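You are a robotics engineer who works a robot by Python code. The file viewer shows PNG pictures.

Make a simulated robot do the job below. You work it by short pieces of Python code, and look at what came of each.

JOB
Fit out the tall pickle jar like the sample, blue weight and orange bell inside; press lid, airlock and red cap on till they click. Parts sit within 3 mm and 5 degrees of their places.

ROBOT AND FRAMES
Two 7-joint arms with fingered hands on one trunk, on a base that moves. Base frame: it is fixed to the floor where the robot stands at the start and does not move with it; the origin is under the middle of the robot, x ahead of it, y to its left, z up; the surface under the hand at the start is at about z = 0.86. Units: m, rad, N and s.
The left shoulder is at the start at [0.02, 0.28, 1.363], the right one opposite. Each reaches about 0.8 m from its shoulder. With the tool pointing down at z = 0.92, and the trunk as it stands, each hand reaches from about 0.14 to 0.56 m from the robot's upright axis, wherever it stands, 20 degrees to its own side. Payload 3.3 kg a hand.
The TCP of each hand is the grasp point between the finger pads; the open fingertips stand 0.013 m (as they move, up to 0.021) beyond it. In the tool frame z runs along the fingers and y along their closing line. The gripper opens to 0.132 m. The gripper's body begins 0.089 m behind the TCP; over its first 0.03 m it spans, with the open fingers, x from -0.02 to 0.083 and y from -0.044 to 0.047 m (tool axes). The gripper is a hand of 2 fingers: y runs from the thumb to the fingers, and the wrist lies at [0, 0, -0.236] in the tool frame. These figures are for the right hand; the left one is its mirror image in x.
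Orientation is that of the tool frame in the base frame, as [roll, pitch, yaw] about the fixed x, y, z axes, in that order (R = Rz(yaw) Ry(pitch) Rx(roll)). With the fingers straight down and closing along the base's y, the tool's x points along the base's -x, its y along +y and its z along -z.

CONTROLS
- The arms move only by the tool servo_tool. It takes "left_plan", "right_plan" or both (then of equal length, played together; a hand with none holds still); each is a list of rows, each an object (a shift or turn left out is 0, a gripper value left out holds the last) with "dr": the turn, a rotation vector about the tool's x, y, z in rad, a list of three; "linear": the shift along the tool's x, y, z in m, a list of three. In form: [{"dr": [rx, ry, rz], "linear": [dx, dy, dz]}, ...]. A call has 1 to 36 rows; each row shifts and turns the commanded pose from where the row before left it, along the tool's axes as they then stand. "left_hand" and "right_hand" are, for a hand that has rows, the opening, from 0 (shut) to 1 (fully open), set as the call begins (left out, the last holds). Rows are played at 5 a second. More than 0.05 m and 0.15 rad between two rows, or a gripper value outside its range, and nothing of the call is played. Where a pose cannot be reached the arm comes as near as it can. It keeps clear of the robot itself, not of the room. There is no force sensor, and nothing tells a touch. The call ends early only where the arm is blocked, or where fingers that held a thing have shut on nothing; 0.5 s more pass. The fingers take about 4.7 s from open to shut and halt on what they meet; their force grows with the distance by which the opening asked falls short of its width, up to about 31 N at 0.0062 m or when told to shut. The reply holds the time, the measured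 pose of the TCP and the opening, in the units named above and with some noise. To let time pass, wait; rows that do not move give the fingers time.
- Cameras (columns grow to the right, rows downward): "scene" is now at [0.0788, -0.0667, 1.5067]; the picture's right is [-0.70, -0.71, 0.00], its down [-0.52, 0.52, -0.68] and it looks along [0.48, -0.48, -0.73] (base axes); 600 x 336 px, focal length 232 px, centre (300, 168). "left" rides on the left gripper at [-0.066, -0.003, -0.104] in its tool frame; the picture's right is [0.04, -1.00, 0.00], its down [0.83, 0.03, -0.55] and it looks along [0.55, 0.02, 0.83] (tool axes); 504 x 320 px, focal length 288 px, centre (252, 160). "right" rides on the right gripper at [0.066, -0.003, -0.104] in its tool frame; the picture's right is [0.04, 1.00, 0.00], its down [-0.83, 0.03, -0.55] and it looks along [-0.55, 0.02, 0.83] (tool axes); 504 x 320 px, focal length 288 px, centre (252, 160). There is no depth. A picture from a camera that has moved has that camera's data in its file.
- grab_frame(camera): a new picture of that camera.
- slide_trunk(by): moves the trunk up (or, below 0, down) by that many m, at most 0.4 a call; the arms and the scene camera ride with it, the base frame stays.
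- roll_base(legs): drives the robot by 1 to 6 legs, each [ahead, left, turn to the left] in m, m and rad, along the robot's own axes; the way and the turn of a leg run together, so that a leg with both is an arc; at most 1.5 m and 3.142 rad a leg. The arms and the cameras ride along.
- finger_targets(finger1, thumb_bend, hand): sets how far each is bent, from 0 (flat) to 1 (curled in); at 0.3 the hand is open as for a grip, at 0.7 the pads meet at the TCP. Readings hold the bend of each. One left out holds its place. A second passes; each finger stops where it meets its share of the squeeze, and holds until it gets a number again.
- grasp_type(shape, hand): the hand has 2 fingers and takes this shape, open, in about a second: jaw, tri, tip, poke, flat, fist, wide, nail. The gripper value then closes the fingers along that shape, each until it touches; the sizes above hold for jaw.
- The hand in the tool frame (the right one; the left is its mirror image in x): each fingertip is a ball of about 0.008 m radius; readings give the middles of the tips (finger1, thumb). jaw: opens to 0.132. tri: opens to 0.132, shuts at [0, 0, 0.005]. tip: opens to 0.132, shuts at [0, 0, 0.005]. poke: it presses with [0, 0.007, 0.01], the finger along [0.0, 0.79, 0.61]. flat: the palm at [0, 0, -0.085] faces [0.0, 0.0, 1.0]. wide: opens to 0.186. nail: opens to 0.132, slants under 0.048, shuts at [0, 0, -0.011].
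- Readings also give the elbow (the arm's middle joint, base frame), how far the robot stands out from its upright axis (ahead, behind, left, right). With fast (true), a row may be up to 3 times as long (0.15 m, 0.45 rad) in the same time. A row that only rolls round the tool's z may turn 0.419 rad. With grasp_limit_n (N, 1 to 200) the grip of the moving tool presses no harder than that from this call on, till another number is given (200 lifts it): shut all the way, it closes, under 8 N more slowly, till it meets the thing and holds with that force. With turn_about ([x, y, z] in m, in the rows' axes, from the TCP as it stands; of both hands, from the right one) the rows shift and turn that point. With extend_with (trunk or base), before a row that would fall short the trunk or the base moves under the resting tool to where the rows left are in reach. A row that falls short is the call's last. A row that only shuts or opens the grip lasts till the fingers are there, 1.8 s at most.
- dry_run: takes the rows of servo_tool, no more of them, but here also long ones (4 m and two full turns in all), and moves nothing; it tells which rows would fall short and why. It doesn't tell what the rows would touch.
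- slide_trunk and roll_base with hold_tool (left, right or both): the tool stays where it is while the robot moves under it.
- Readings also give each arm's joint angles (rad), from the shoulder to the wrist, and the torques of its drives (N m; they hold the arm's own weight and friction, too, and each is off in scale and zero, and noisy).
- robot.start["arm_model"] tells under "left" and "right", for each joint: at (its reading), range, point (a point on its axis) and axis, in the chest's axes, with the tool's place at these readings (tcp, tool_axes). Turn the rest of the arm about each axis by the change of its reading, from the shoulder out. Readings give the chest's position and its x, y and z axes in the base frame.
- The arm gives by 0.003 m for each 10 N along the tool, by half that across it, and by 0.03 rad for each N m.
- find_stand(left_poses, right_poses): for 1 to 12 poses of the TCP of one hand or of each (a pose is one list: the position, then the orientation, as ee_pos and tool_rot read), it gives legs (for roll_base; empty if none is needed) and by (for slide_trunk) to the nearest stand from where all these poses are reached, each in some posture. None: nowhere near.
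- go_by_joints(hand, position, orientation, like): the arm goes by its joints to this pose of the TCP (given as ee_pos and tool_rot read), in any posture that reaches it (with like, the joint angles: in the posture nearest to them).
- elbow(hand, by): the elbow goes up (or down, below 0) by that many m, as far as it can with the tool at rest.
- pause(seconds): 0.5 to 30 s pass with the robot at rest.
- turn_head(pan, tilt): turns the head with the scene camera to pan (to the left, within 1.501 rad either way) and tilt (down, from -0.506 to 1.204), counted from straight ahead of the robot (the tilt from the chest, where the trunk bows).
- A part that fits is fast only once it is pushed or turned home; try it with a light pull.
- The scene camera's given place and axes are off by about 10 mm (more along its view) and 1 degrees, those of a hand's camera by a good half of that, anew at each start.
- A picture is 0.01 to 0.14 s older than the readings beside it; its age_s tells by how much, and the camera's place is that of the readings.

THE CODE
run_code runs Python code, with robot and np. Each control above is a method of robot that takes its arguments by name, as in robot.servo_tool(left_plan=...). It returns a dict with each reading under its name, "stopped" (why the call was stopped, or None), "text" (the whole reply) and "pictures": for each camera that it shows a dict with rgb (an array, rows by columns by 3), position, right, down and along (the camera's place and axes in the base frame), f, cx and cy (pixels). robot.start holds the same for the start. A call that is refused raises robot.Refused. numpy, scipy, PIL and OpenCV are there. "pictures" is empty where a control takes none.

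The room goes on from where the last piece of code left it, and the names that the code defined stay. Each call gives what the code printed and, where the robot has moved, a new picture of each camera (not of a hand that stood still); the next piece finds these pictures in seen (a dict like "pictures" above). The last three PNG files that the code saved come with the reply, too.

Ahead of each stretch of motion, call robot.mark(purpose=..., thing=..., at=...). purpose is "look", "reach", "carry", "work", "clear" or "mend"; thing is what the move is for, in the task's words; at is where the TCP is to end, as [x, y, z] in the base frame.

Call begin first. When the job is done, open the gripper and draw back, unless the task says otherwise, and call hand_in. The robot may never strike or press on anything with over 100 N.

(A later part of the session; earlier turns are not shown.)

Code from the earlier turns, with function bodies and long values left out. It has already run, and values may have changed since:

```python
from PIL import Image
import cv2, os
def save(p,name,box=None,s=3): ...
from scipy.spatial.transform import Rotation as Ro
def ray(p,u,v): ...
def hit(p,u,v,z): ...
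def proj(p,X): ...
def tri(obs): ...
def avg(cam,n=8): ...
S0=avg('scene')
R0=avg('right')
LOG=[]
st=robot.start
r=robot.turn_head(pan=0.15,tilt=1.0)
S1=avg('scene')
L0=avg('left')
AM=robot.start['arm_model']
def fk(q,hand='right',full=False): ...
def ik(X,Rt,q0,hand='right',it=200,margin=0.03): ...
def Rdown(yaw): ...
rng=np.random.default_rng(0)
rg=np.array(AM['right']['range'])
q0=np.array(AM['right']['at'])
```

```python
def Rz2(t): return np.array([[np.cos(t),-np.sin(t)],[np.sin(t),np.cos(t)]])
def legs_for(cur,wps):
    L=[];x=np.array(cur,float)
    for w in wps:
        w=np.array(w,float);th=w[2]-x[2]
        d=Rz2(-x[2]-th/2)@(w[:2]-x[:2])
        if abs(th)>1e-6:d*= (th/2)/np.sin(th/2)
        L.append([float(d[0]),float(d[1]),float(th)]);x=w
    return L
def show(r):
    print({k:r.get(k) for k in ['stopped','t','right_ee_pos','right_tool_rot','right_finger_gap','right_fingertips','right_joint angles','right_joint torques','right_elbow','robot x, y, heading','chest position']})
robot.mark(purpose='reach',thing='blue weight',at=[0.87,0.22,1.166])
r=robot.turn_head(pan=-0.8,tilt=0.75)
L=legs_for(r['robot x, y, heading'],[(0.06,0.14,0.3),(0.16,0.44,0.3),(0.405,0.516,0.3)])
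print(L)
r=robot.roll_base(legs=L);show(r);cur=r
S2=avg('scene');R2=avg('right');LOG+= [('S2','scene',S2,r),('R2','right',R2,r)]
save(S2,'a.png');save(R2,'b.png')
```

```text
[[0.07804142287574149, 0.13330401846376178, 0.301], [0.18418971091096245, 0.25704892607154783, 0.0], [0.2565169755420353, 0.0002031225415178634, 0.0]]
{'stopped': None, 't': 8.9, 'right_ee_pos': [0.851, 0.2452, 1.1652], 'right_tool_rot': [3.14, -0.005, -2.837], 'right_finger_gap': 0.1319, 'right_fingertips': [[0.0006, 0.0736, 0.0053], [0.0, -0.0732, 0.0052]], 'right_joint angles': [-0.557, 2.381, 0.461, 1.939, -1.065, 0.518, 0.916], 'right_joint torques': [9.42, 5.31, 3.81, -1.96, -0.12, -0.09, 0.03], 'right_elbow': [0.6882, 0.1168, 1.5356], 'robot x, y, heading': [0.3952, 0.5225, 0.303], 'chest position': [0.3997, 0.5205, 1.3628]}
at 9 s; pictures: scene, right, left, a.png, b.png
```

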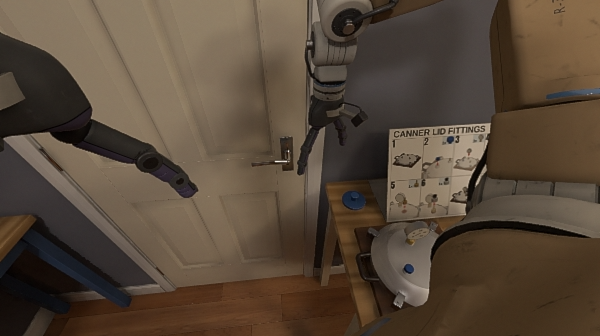

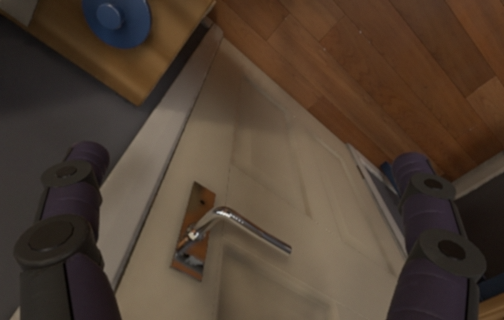

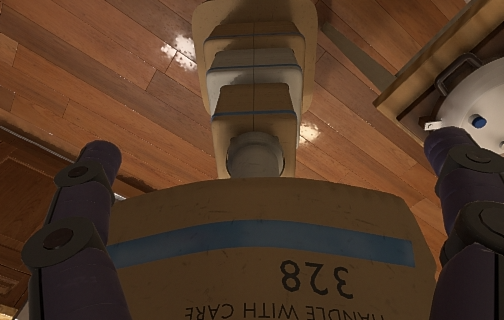

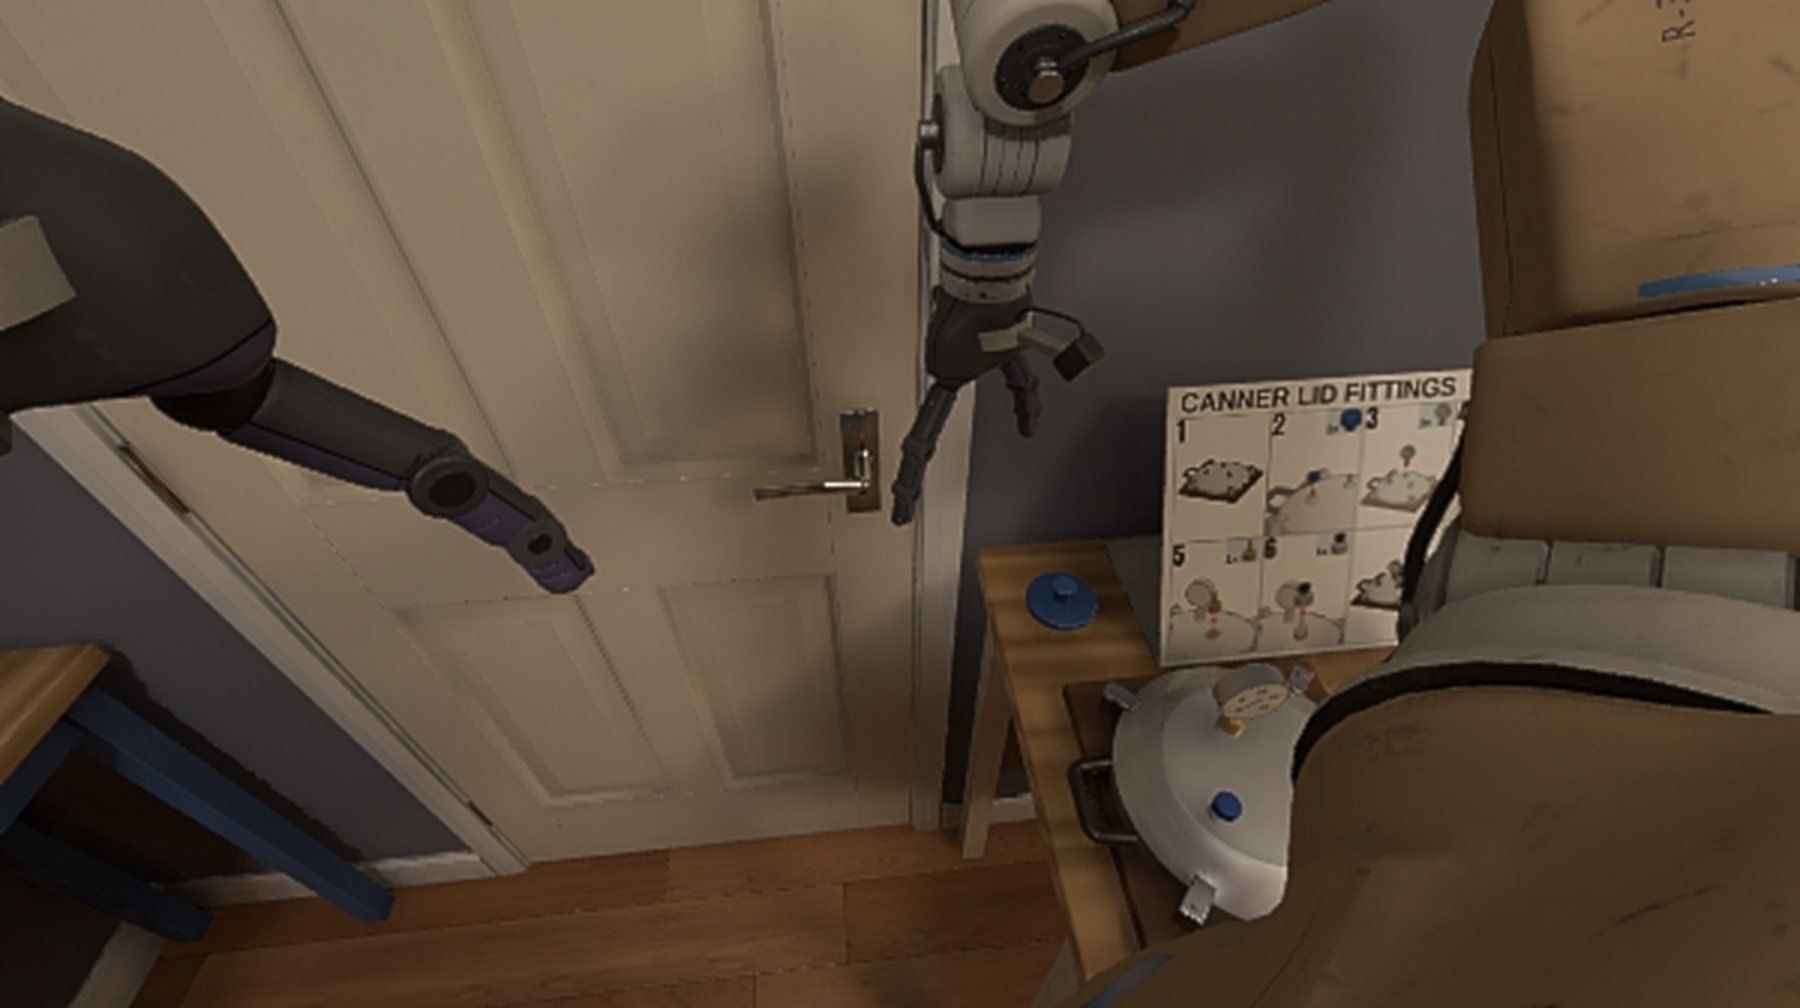

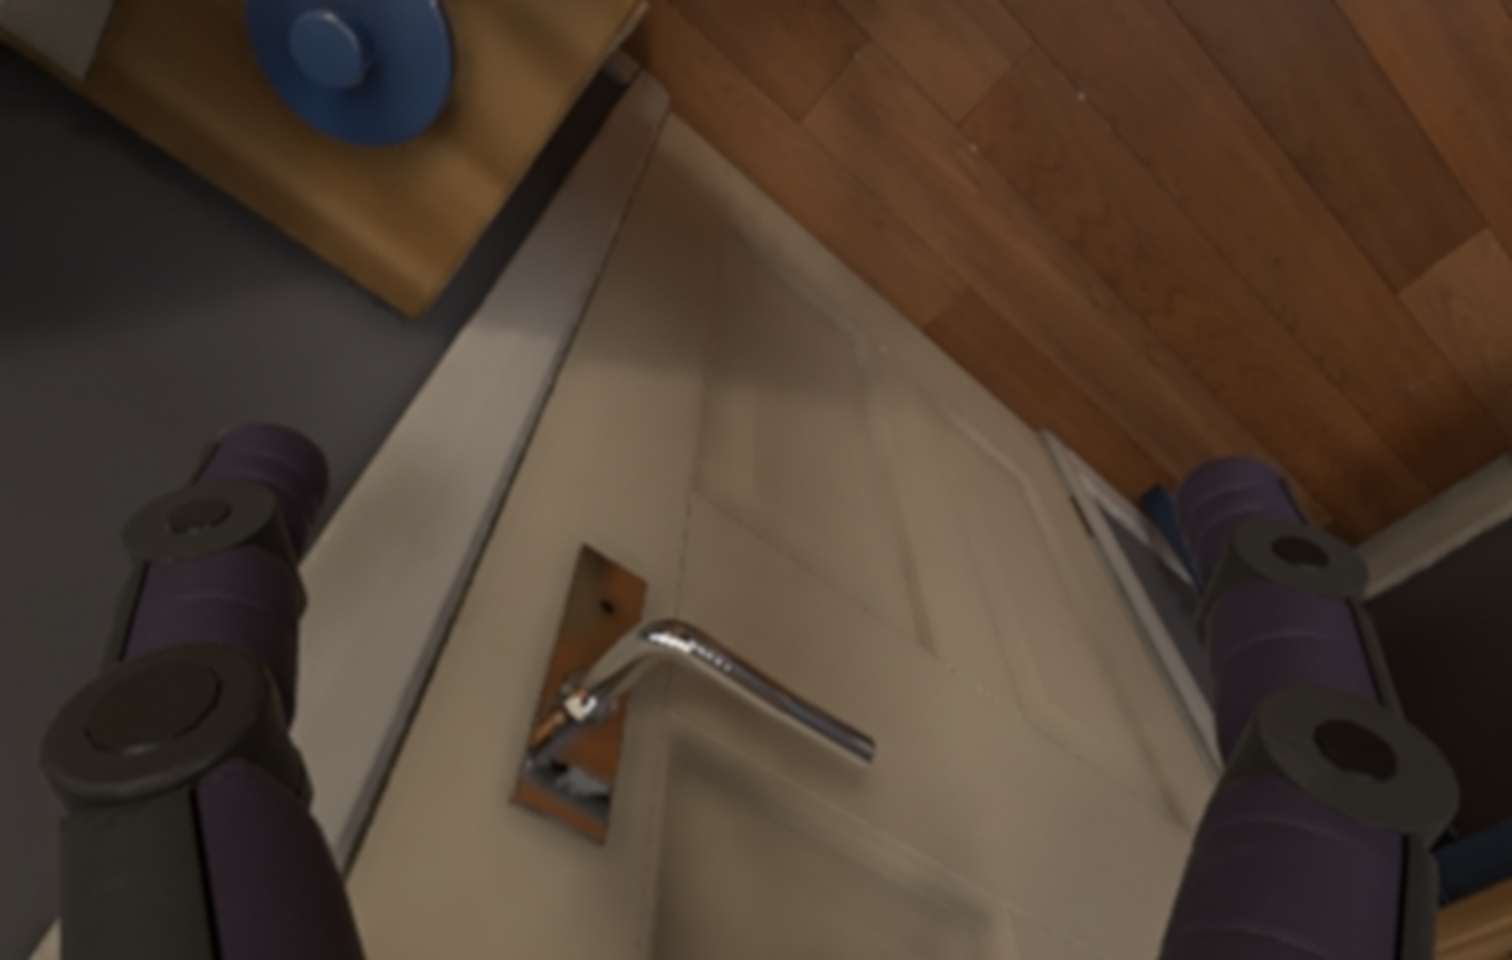

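```python
print('knob',tri([(S2,1065/3,583/3),(R2,326/3,49/3)]))
print('knob',tri([(S2,1065/3,583/3),(S1,962/3,250/3),(S0,80+415/16,165+398/16)]))
print('corner',tri([(S2,979/3,550/3),(R2,415/3,319/3)]),hit(R2,415/3,319/3,.86),hit(S2,979/3,550/3,.86))
print('corner',tri([(S2,979/3,550/3),(S0,80+172/16,165+272/16)]))
print('back edge',hit(R2,0,38/3,.86),'board foot',hit(R2,83/3,77/3,.86))
print('board top',tri([(S2,1168/3,388/3),(S1,1066/3,62/3)]))
print('board bot',tri([(S2,1162/3,667/3),(S1,983/3,328/3)]))
print('gauge',tri([(S2,1256/3,701/3),(S1,944/3,317/3)]))
for u,v in [(247,20),(380,147),(452,60),(300,115)]: print(hit(R2,u/3,v/3,.87))
for u,v in [(289,45),(364,52),(326,10),(330,88)]: print(hit(R2,u/3,v/3,.895))
save(S2,'a.png',(335,185,375,215),30)
save(R2,'b.png',(70,0,170,60),14)
```

```text
knob (array([0.8847, 0.0604, 0.8747]), [array([-4. , -0.4]), array([ -8.9, -11.1])])
knob (array([0.8705, 0.0545, 0.8903]), [array([ 0.5, -1.2]), array([-2.2,  1.2]), array([ 1.4, -1.4])])
corner (array([0.9865, 0.1152, 0.8745]), [array([-3.5, -2.3]), array([ -3.4, -10.9])]) [1.0096 0.1184 0.86  ] [0.9811 0.1015 0.86  ]
corner (array([0.9882, 0.096 , 0.8541]), [array([ 0.1, -0.6]), array([0.1, 0.7])])
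back edge [ 0.94   -0.0645  0.86  ] board foot [ 0.9446 -0.0323  0.86  ]
board top (array([ 0.8889, -0.0425,  1.1207]), [array([ 0.4, -1.6]), array([-0.9,  1.7])])
board bot (array([0.746 , 0.0131, 0.8675]), [array([ 0.7, -3.8]), array([-2.3,  2.6])])
gauge (array([0.6349, 0.0526, 0.9847]), [array([ 0.5, -3.5]), array([-1.9,  2.3])])
[0.8947 0.0385 0.87  ]
[0.9271 0.0954 0.87  ]
[0.8812 0.1199 0.87  ]
[0.9253 0.0613 0.87  ]
[0.8916 0.0656 0.895 ]
[0.8842 0.0934 0.895 ]
[0.8743 0.0782 0.895 ]
[0.9022 0.0819 0.895 ]
at 9 s; pictures: a.png, b.png
```

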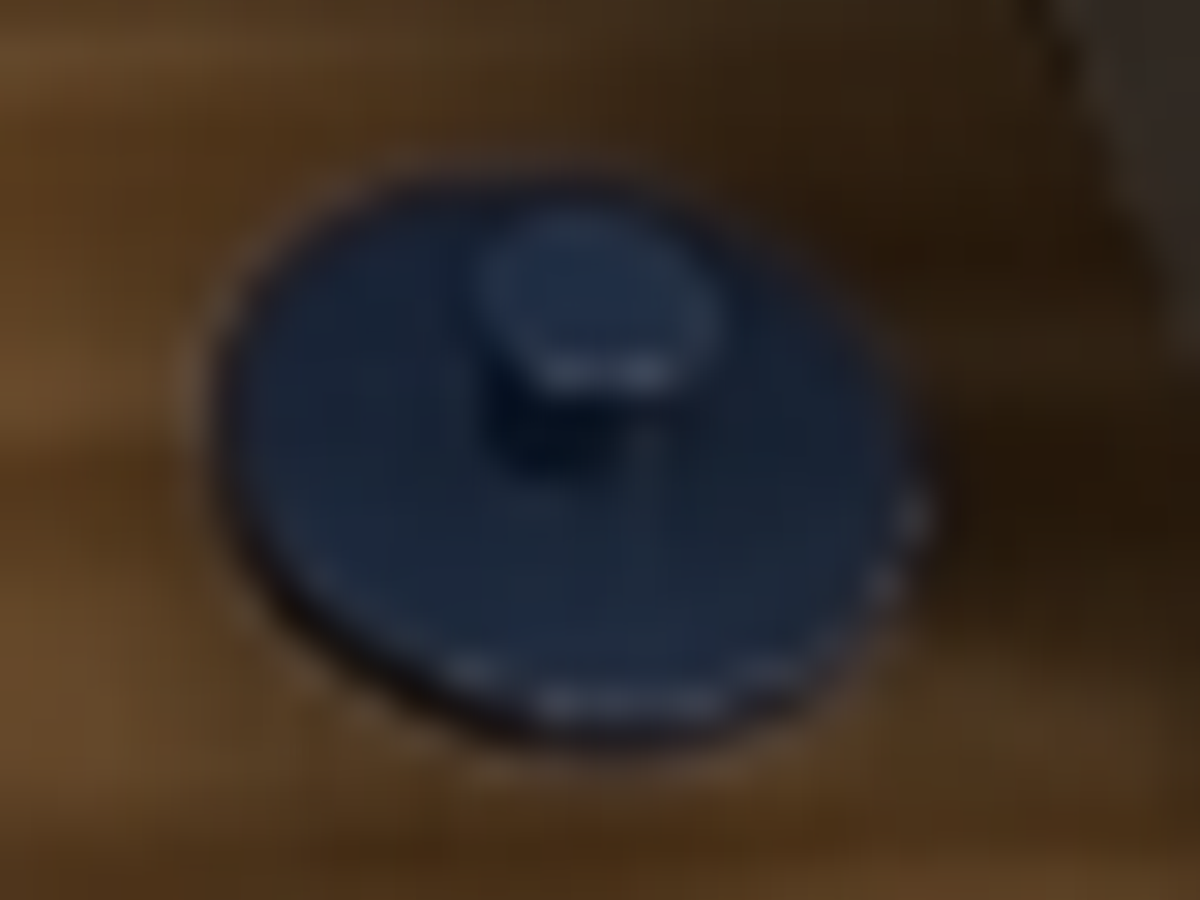

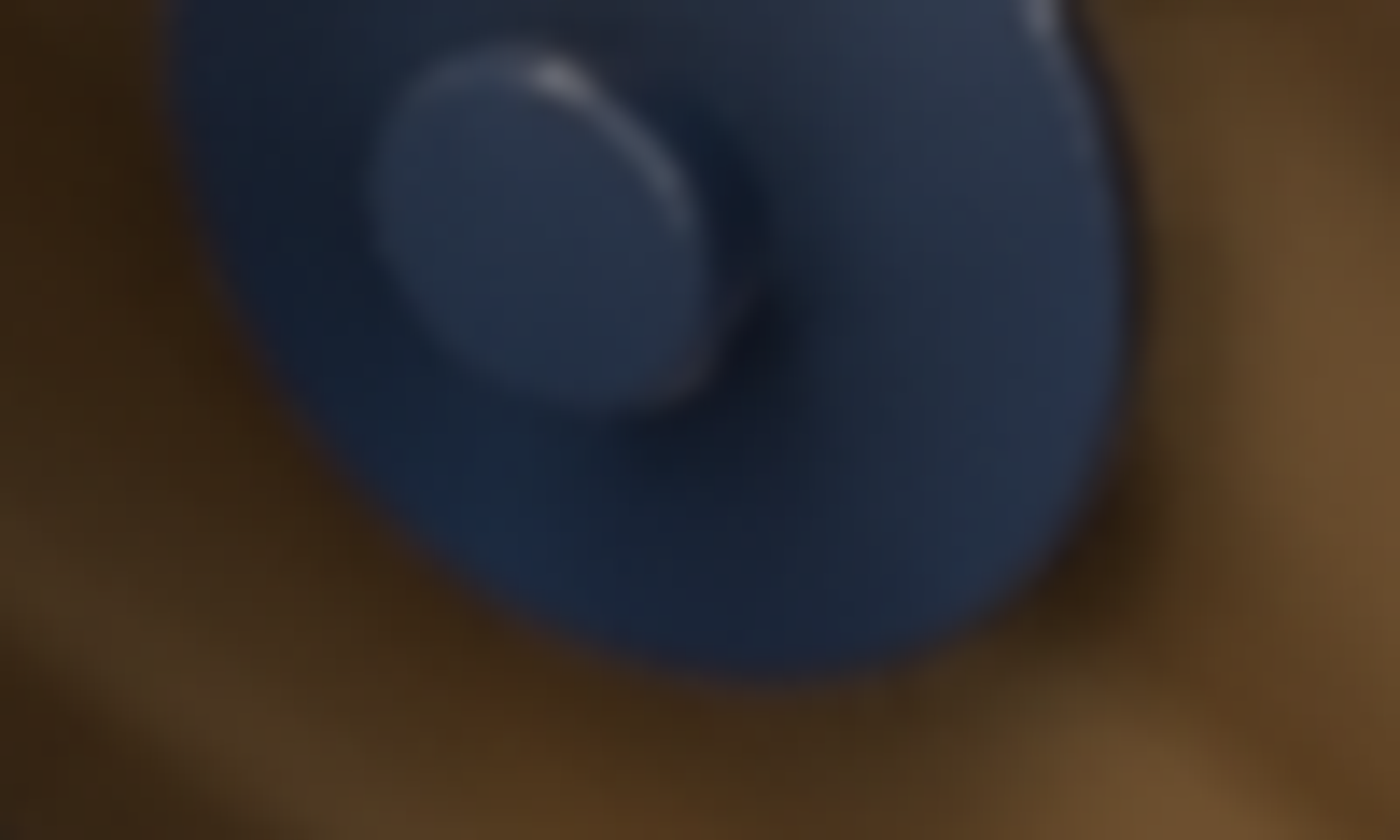

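```python
from scipy.spatial.transform import Slerp
def pose(r): return np.array(r['right_ee_pos']),Ro.from_euler('xyz',r['right_tool_rot']).as_matrix()
def rows_for(p0,R0_,wps,step=0.03,rstep=0.12):
    rows=[];p=np.array(p0);R=R0_
    for w in wps:
        p1=np.array(w[0],float);R1=w[1];s=w[2] if len(w)>2 else step
        ang=np.linalg.norm(Ro.from_matrix(R.T@R1).as_rotvec())
        n=max(1,int(np.ceil(max(np.linalg.norm(p1-p)/s,ang/rstep)-1e-6)))
        sl=Slerp([0,1],Ro.from_matrix([R,R1]));pa=p.copy()
        for i in range(1,n+1):
            pn=pa+(p1-pa)*i/n;Rn=sl(i/n).as_matrix()
            rows.append({'linear':(R.T@(pn-p)).tolist(),'dr':Ro.from_matrix(R.T@Rn).as_rotvec().tolist()});p,R=pn,Rn
    return rows
def move(wps,hand=None,step=0.03,dry=False,**kw):
    global cur
    rows=rows_for(*pose(cur),wps,step)
    if dry: return robot.dry_run(right_plan=rows)['text']
    if hand is not None: kw['right_hand']=float(hand)
    r=robot.servo_tool(right_plan=rows,**kw);cur=r;show(r)
    p,R=pose(r);print('err mm',(p-np.array(wps[-1][0]))*1e3,'rot',Ro.from_matrix(R@wps[-1][1].T).as_rotvec())
    return r
V={}
def snap(name,scene=True,n=8):
    V['R'+name]=avg('right',n);LOG.append(('R'+name,'right',V['R'+name],cur))
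    if scene: V['S'+name]=avg('scene',n);LOG.append(('S'+name,'scene',V['S'+name],cur))
V.update(R0=R0,R2=R2,S0=S0,S1=S1,S2=S2)
for i in range(3):
    g=robot.grab_frame(camera='right');p=g['pictures']['right'];print(p['position'],p['along'],p['right'])
print(g['text'])
print(move([([0.868,0.085,1.04],Rdown(-0.1)),([0.882,0.07,0.885],Rdown(-0.39))],dry=True))
robot.mark(purpose='reach',thing='blue weight',at=[0.882,0.07,0.888])
move([([0.868,0.085,1.04],Rdown(-0.1))],hand=0.48)
snap('3');save(V['R3'],'a.png');save(V['S3'],'b.png',(280,80,480,260),6)
```

```text
[0.7885 0.2214 1.2702] [ 0.518   0.1885 -0.8344] [-0.3392  0.9407  0.002 ]
[0.7885 0.2214 1.2702] [ 0.518   0.1885 -0.8344] [-0.3392  0.9407  0.002 ]
[0.7885 0.2214 1.2702] [ 0.518   0.1885 -0.8344] [-0.3392  0.9407  0.002 ]
taken
right hand would fall short: row 11, 12, 13 (row 11: joint 1 at its end (1 is at the shoulder); short by 0.008 m and 0.017 rad; another posture of the arm reaches the last pose; with extend_with the robot looks for a place from which the rows are in reach)
right fingertips at the last pose, as now bent (base frame): [[0.91, 0.139, 0.882], [0.854, 0.002, 0.882]]
{'stopped': None, 't': 11.3, 'right_ee_pos': [0.8678, 0.0842, 1.0422], 'right_tool_rot': [-3.14, 0.003, 3.044], 'right_finger_gap': 0.0627, 'right_fingertips': [[-0.0005, 0.0385, 0.0046], [0.0005, -0.0402, 0.0048]], 'right_joint angles': [-0.724, 2.056, 0.18, 1.623, -0.944, 0.319, 0.787], 'right_joint torques': [7.57, 8.8, 3.94, -1.52, -0.04, 0.02, 0.0], 'right_elbow': [0.6833, 0.0522, 1.45], 'robot x, y, heading': [0.395, 0.5225, 0.303], 'chest position': [0.3987, 0.5201, 1.3617]}
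err mm [-0.2 -0.8  2.2] rot [-0.0019 -0.0028  0.0024]
at 11 s; pictures: scene, right, a.png, b.png
```

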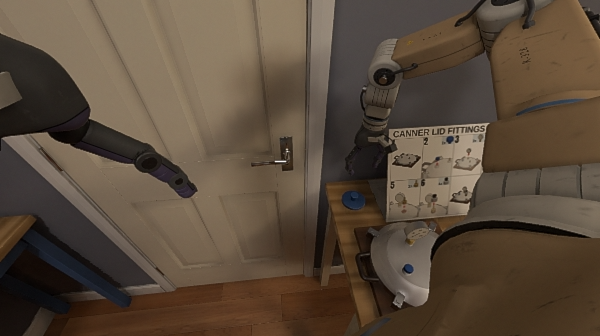

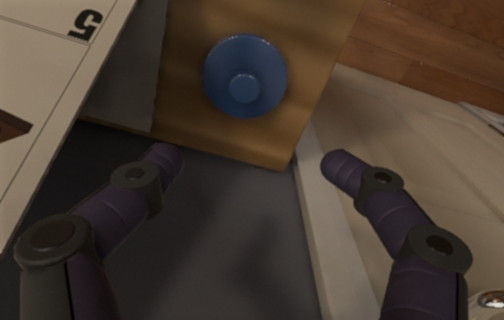

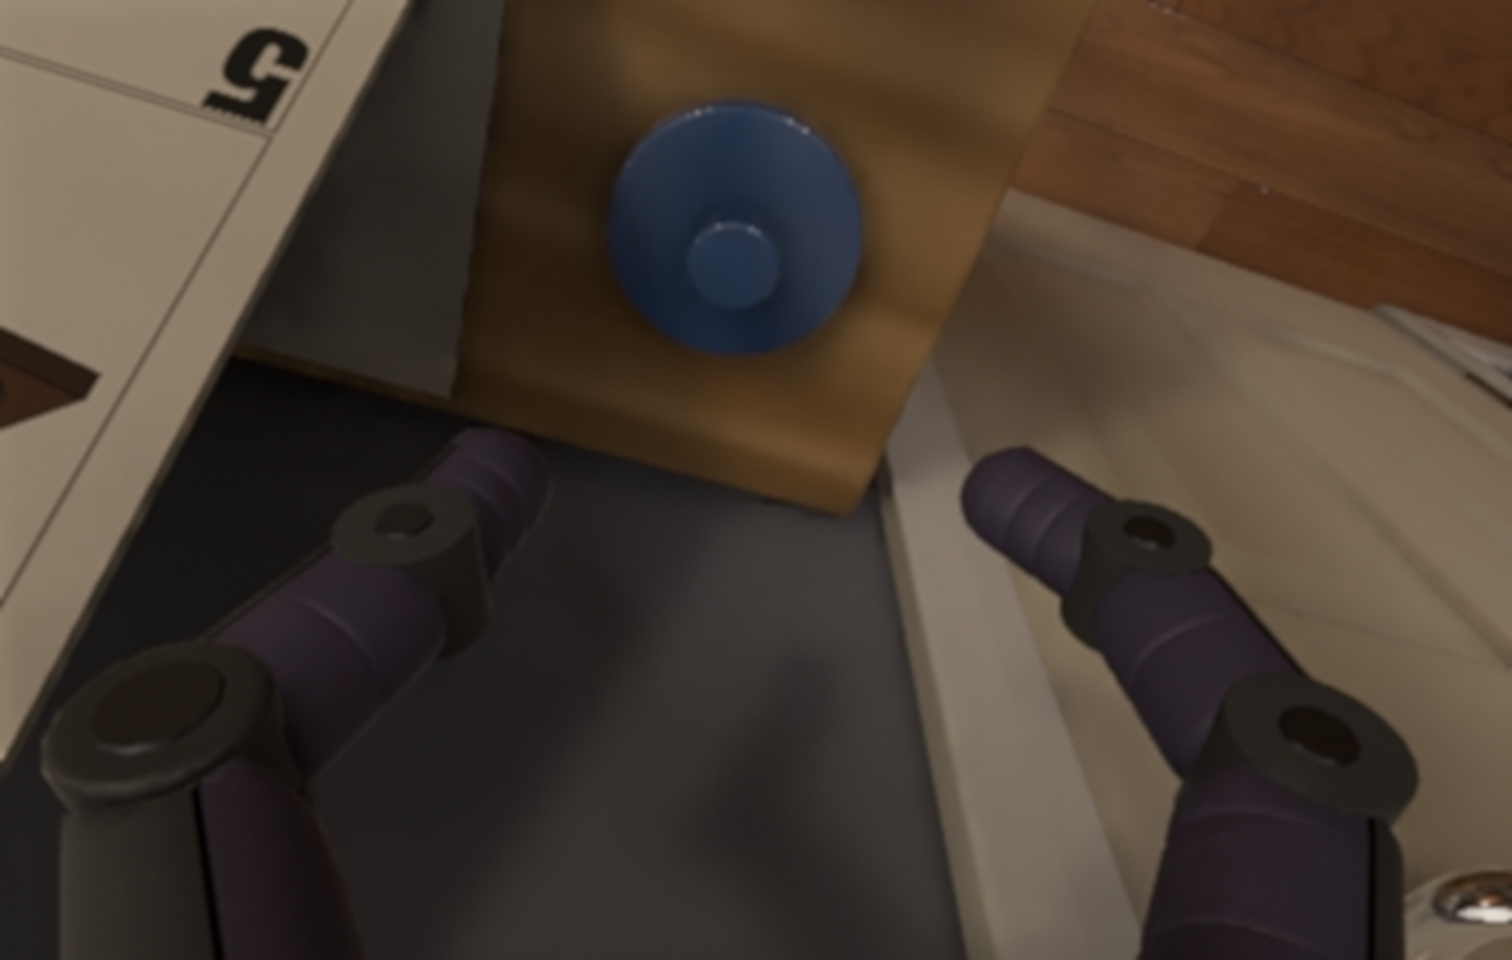

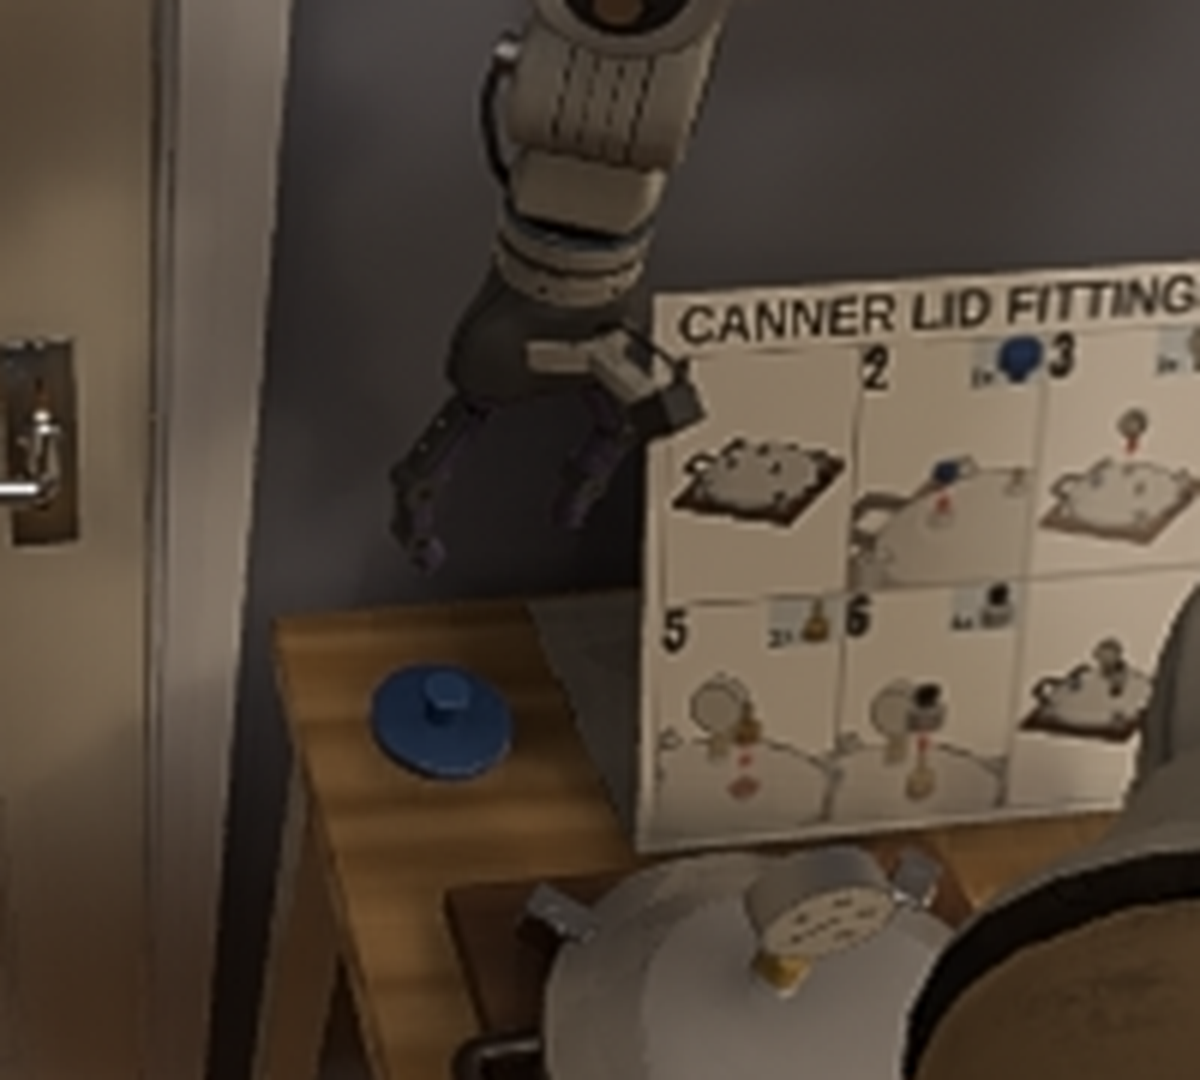

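```python
from scipy.ndimage import map_coordinates,gaussian_filter
from scipy.optimize import least_squares
RD={n:r for n,c,p,r in LOG}
def rd(n): return [r for m,c,p,r in LOG if m==n][-1]
for n in ['R0','R2','R3']:
    p,R=pose(rd(n));c=V[n];print(R.T@(c['position']-p),R.T@c['right'],R.T@c['along'])
print(np.abs(V['R3']['f32']-V['R3']['rgb']).mean())
def circ(c,r,n=90,a0=0,a1=360,R=None):
    t=np.radians(np.linspace(a0,a1,n));P=np.c_[r*np.cos(t),r*np.sin(t),0*t]
    if R is not None:P=P@R.T
    return np.array(c)+P
def ball(p,c,r,n=60):
    d=np.array(c)-p['position'];D=np.linalg.norm(d);d/=D;a=np.cross(p['down'],d);a/=np.linalg.norm(a);b=np.cross(d,a)
    t=np.linspace(0,2*np.pi,n);rr=r*D/np.sqrt(D*D-r*r)
    return np.array(c)+rr*(np.outer(np.cos(t),a)+np.outer(np.sin(t),b))
def draw(p,name,curves=(),pts=(),box=None,s=3,gamma=1.0,grid=0):
    a=p['f32'] if 'f32' in p else p['rgb'].astype(np.float32)
    if box is None: box=(0,0,a.shape[1],a.shape[0])
    a=a[box[1]:box[3],box[0]:box[2]];a=255*(a/255)**gamma
    im=np.clip(cv2.resize(a,None,fx=s,fy=s,interpolation=cv2.INTER_CUBIC),0,255).astype(np.uint8).copy()
    cols=[(0,255,255),(255,255,0),(255,0,255),(0,255,0),(255,80,80),(255,255,255)]
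    for i,C in enumerate(curves):
        uv=(proj(p,C)-box[:2])*s-0.5
        for q in np.atleast_2d(uv):
            if np.all(np.abs(q)<1e4): cv2.circle(im,(int(round(q[0])),int(round(q[1]))),1,cols[i%6],-1)
    for q in pts:
        q=(np.array(q)-box[:2])*s-0.5;cv2.circle(im,(int(round(q[0])),int(round(q[1]))),2,(255,0,0),-1)
    if grid:
        for u in range(-(-box[0]//grid)*grid,box[2],grid):
            cv2.putText(im,str(u),(int((u-box[0])*s)+2,12),0,0.4,(255,255,255));
            for v in range(-(-box[1]//grid)*grid,box[3],grid): cv2.circle(im,(int((u-box[0])*s),int((v-box[1])*s)),1,(255,255,255),-1)
        for v in range(-(-box[1]//grid)*grid,box[3],grid): cv2.putText(im,str(v),(2,int((v-box[1])*s)+4),0,0.4,(255,255,255))
    Image.fromarray(im).save(name)
def edges(p,C,w=4,feat=None,sign=0,minr=1.0):
    # subpixel edge points near projected curve (pixel i spans i..i+1)
    uv=proj(p,C);t=np.gradient(uv,axis=0);t/=np.linalg.norm(t,axis=1)[:,None]+1e-9;nn=np.c_[t[:,1],-t[:,0]]
    if np.mean(np.sum(nn*(uv-uv.mean(0)),1))<0: nn=-nn
    F=p['f32'] if feat is None else feat(p['f32'])[...,None]
    ss=np.arange(-w-1,w+1.01,0.2);out=[];H,W=F.shape[:2]
    for q,n_ in zip(uv,nn):
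        if not(2<q[0]<W-2 and 2<q[1]<H-2):continue
        xy=q+np.outer(ss,n_)-0.5
        pr=np.stack([map_coordinates(F[...,k],[xy[:,1],xy[:,0]],order=1,mode='nearest') for k in range(F.shape[2])],1)
        g=gaussian_filter(pr,(3,0),order=(1,0),mode='nearest')*5
        g=np.linalg.norm(g,axis=1) if sign==0 else sign*g[:,0]
        i=5+np.argmax(g[5:-5])
        if g[i]<minr or i==5 or i==len(g)-6:continue
        d=0.5*(g[i-1]-g[i+1])/(g[i-1]-2*g[i]+g[i+1]-1e-12)
        out.append(q+(ss[i]+0.2*d)*n_)
    return np.array(out).reshape(-1,2)
print('knob',tri([(V['R3'],733/3,266/3),(R2,326/3,49/3)]))
print('corner',tri([(V['R3'],851/3,515/3),(R2,415/3,319/3)]))
print('foot',tri([(V['R3'],451/3,398/3),(R2,83/3,77/3)]))
def tips(n):
    p,R=pose(rd(n));return [p+R@np.array(t) for t in rd(n)['right_fingertips']]
draw(V['R3'],'a.png',[ball(V['R3'],t,0.008) for t in tips('R3')],box=(100,20,420,230),s=5,gamma=0.6)
draw(R2,'b.png',[ball(R2,t,0.008) for t in tips('R2')],box=(30,120,470,230),s=4,gamma=0.6)
```

```text
[ 0.0666 -0.0034 -0.1066] [0.0387 0.9993 0.0039] [-0.5519  0.0181  0.8337]
[ 0.0673 -0.0038 -0.1047] [ 0.0415  0.9991 -0.0002] [-0.5549  0.0231  0.8317]
[ 0.0674 -0.0029 -0.105 ] [ 0.0395  0.9992 -0.0011] [-0.5523  0.0228  0.8334]
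0.24891752
knob (array([0.8917, 0.0758, 0.8871]), [array([ 0.3, -1.5]), array([-0.6,  1.1])])
corner (array([1.0148, 0.1159, 0.8527]), [array([ 0.4, -0.9]), array([-0.6,  0.6])])
foot (array([ 0.9468, -0.0348,  0.8584]), [array([ 0.8, -1.4]), array([-1.2,  0.9])])
at 11 s; pictures: a.png, b.png
```

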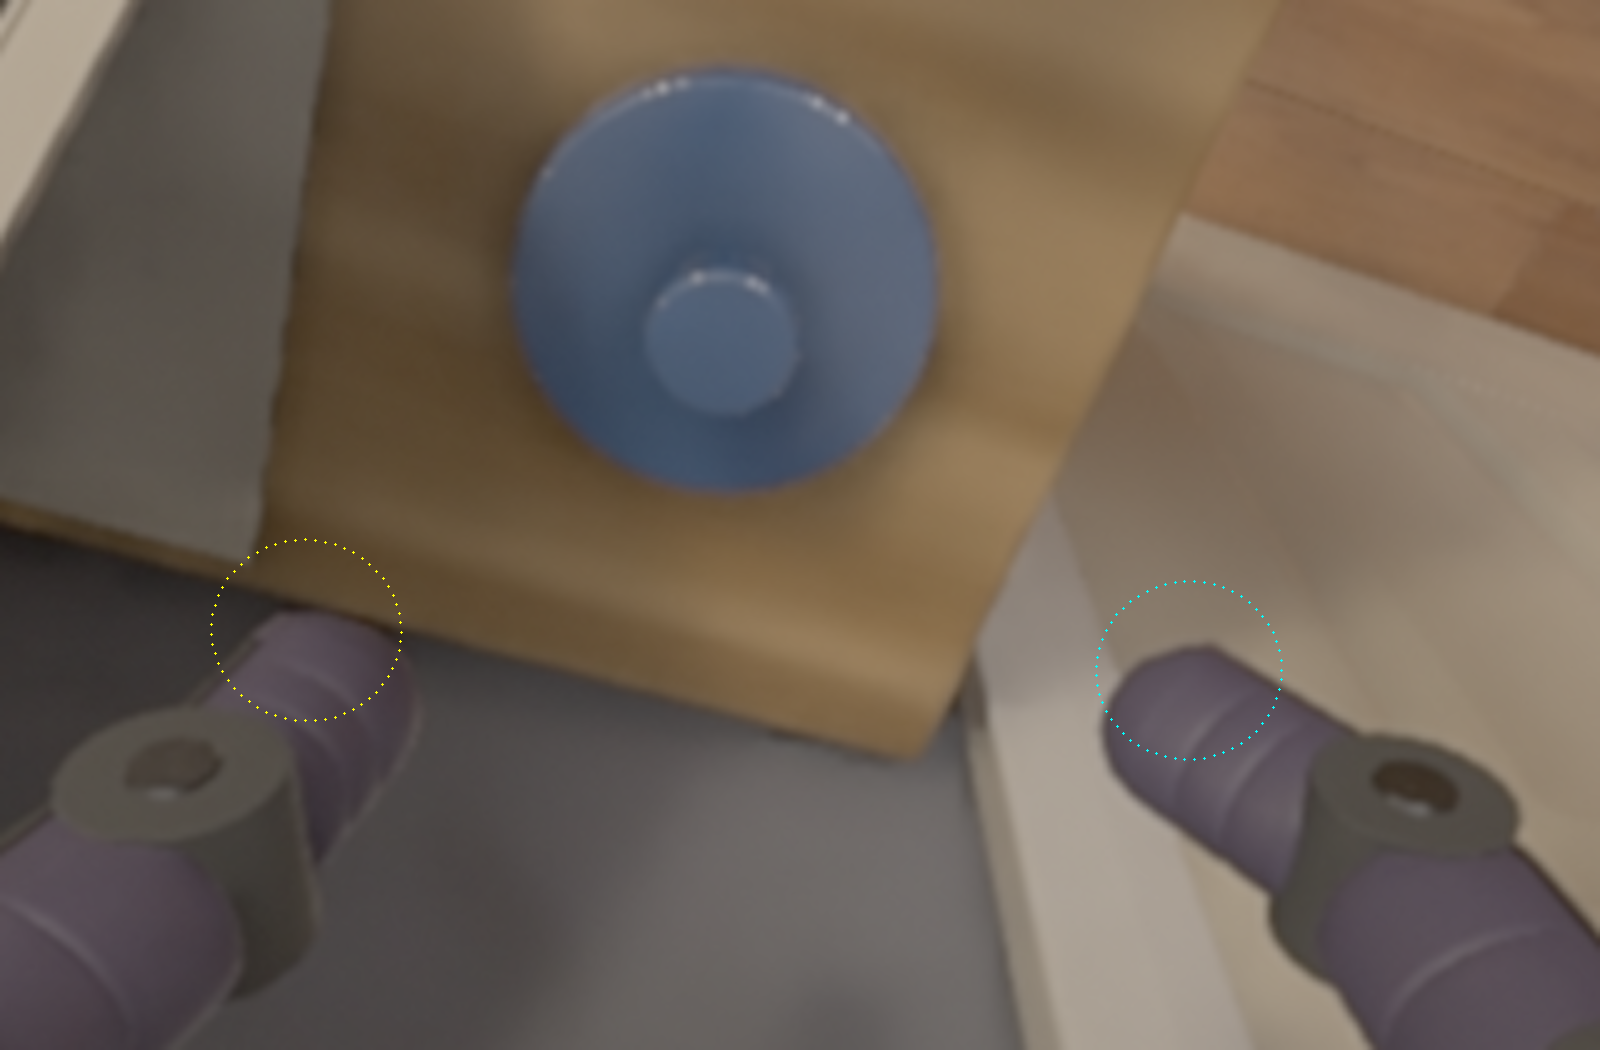

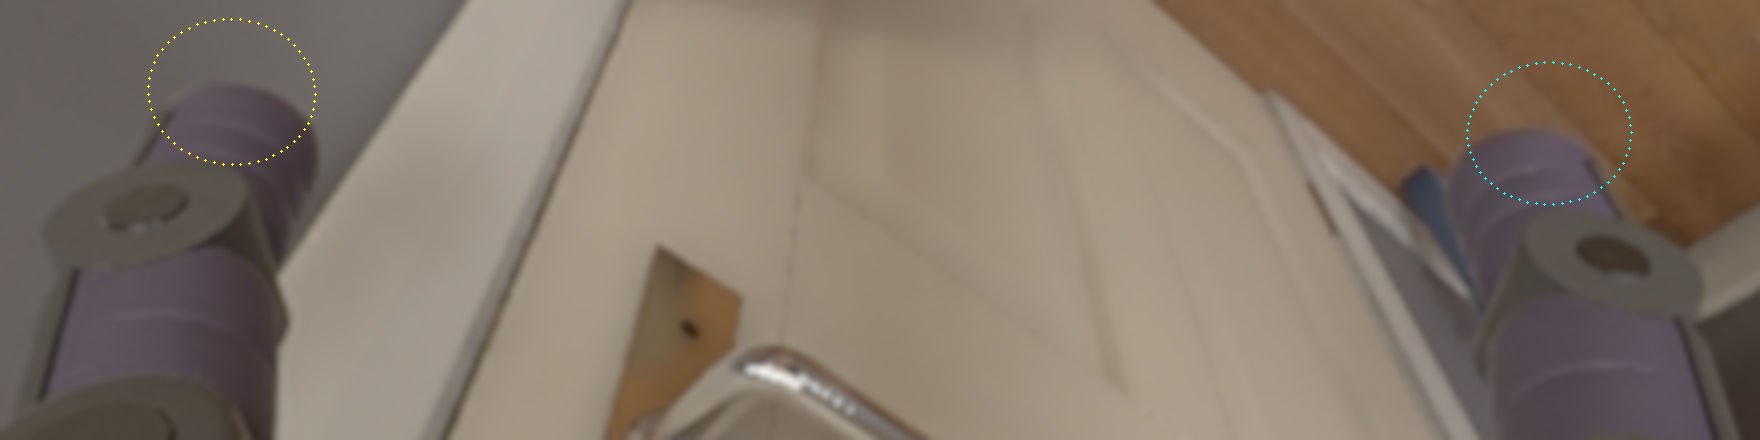

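```python
cur=robot.slide_trunk(by=-0.09);show(cur)
snap('4');draw(V['R4'],'a.png',s=3,gamma=.7,grid=20);draw(V['S4'],'b.png',box=(280,80,480,260),s=7,gamma=.7,grid=10)
print(move([([0.882,0.075,0.92],Rdown(-0.3)),([0.882,0.075,0.88],Rdown(-0.3))],dry=True))
```

```text
{'stopped': None, 't': 13.0, 'right_ee_pos': [0.8668, 0.0857, 0.9519], 'right_tool_rot': [-3.14, 0.003, 3.044], 'right_finger_gap': 0.0627, 'right_fingertips': [[-0.0005, 0.0385, 0.0046], [0.0005, -0.0402, 0.0048]], 'right_joint angles': [-0.698, 2.079, 0.131, 1.635, -0.904, 0.333, 0.806], 'right_joint torques': [7.67, 9.44, 3.98, -1.8, 0.07, 0.06, -0.01], 'right_elbow': [0.6846, 0.0573, 1.3639], 'robot x, y, heading': [0.395, 0.5225, 0.303], 'chest position': [0.3999, 0.5199, 1.2719]}
every row is in reach
right fingertips at the last pose, as now bent (base frame): [[0.894, 0.112, 0.875], [0.871, 0.037, 0.875]]
at 13 s; pictures: scene, right, left, a.png, b.png
```

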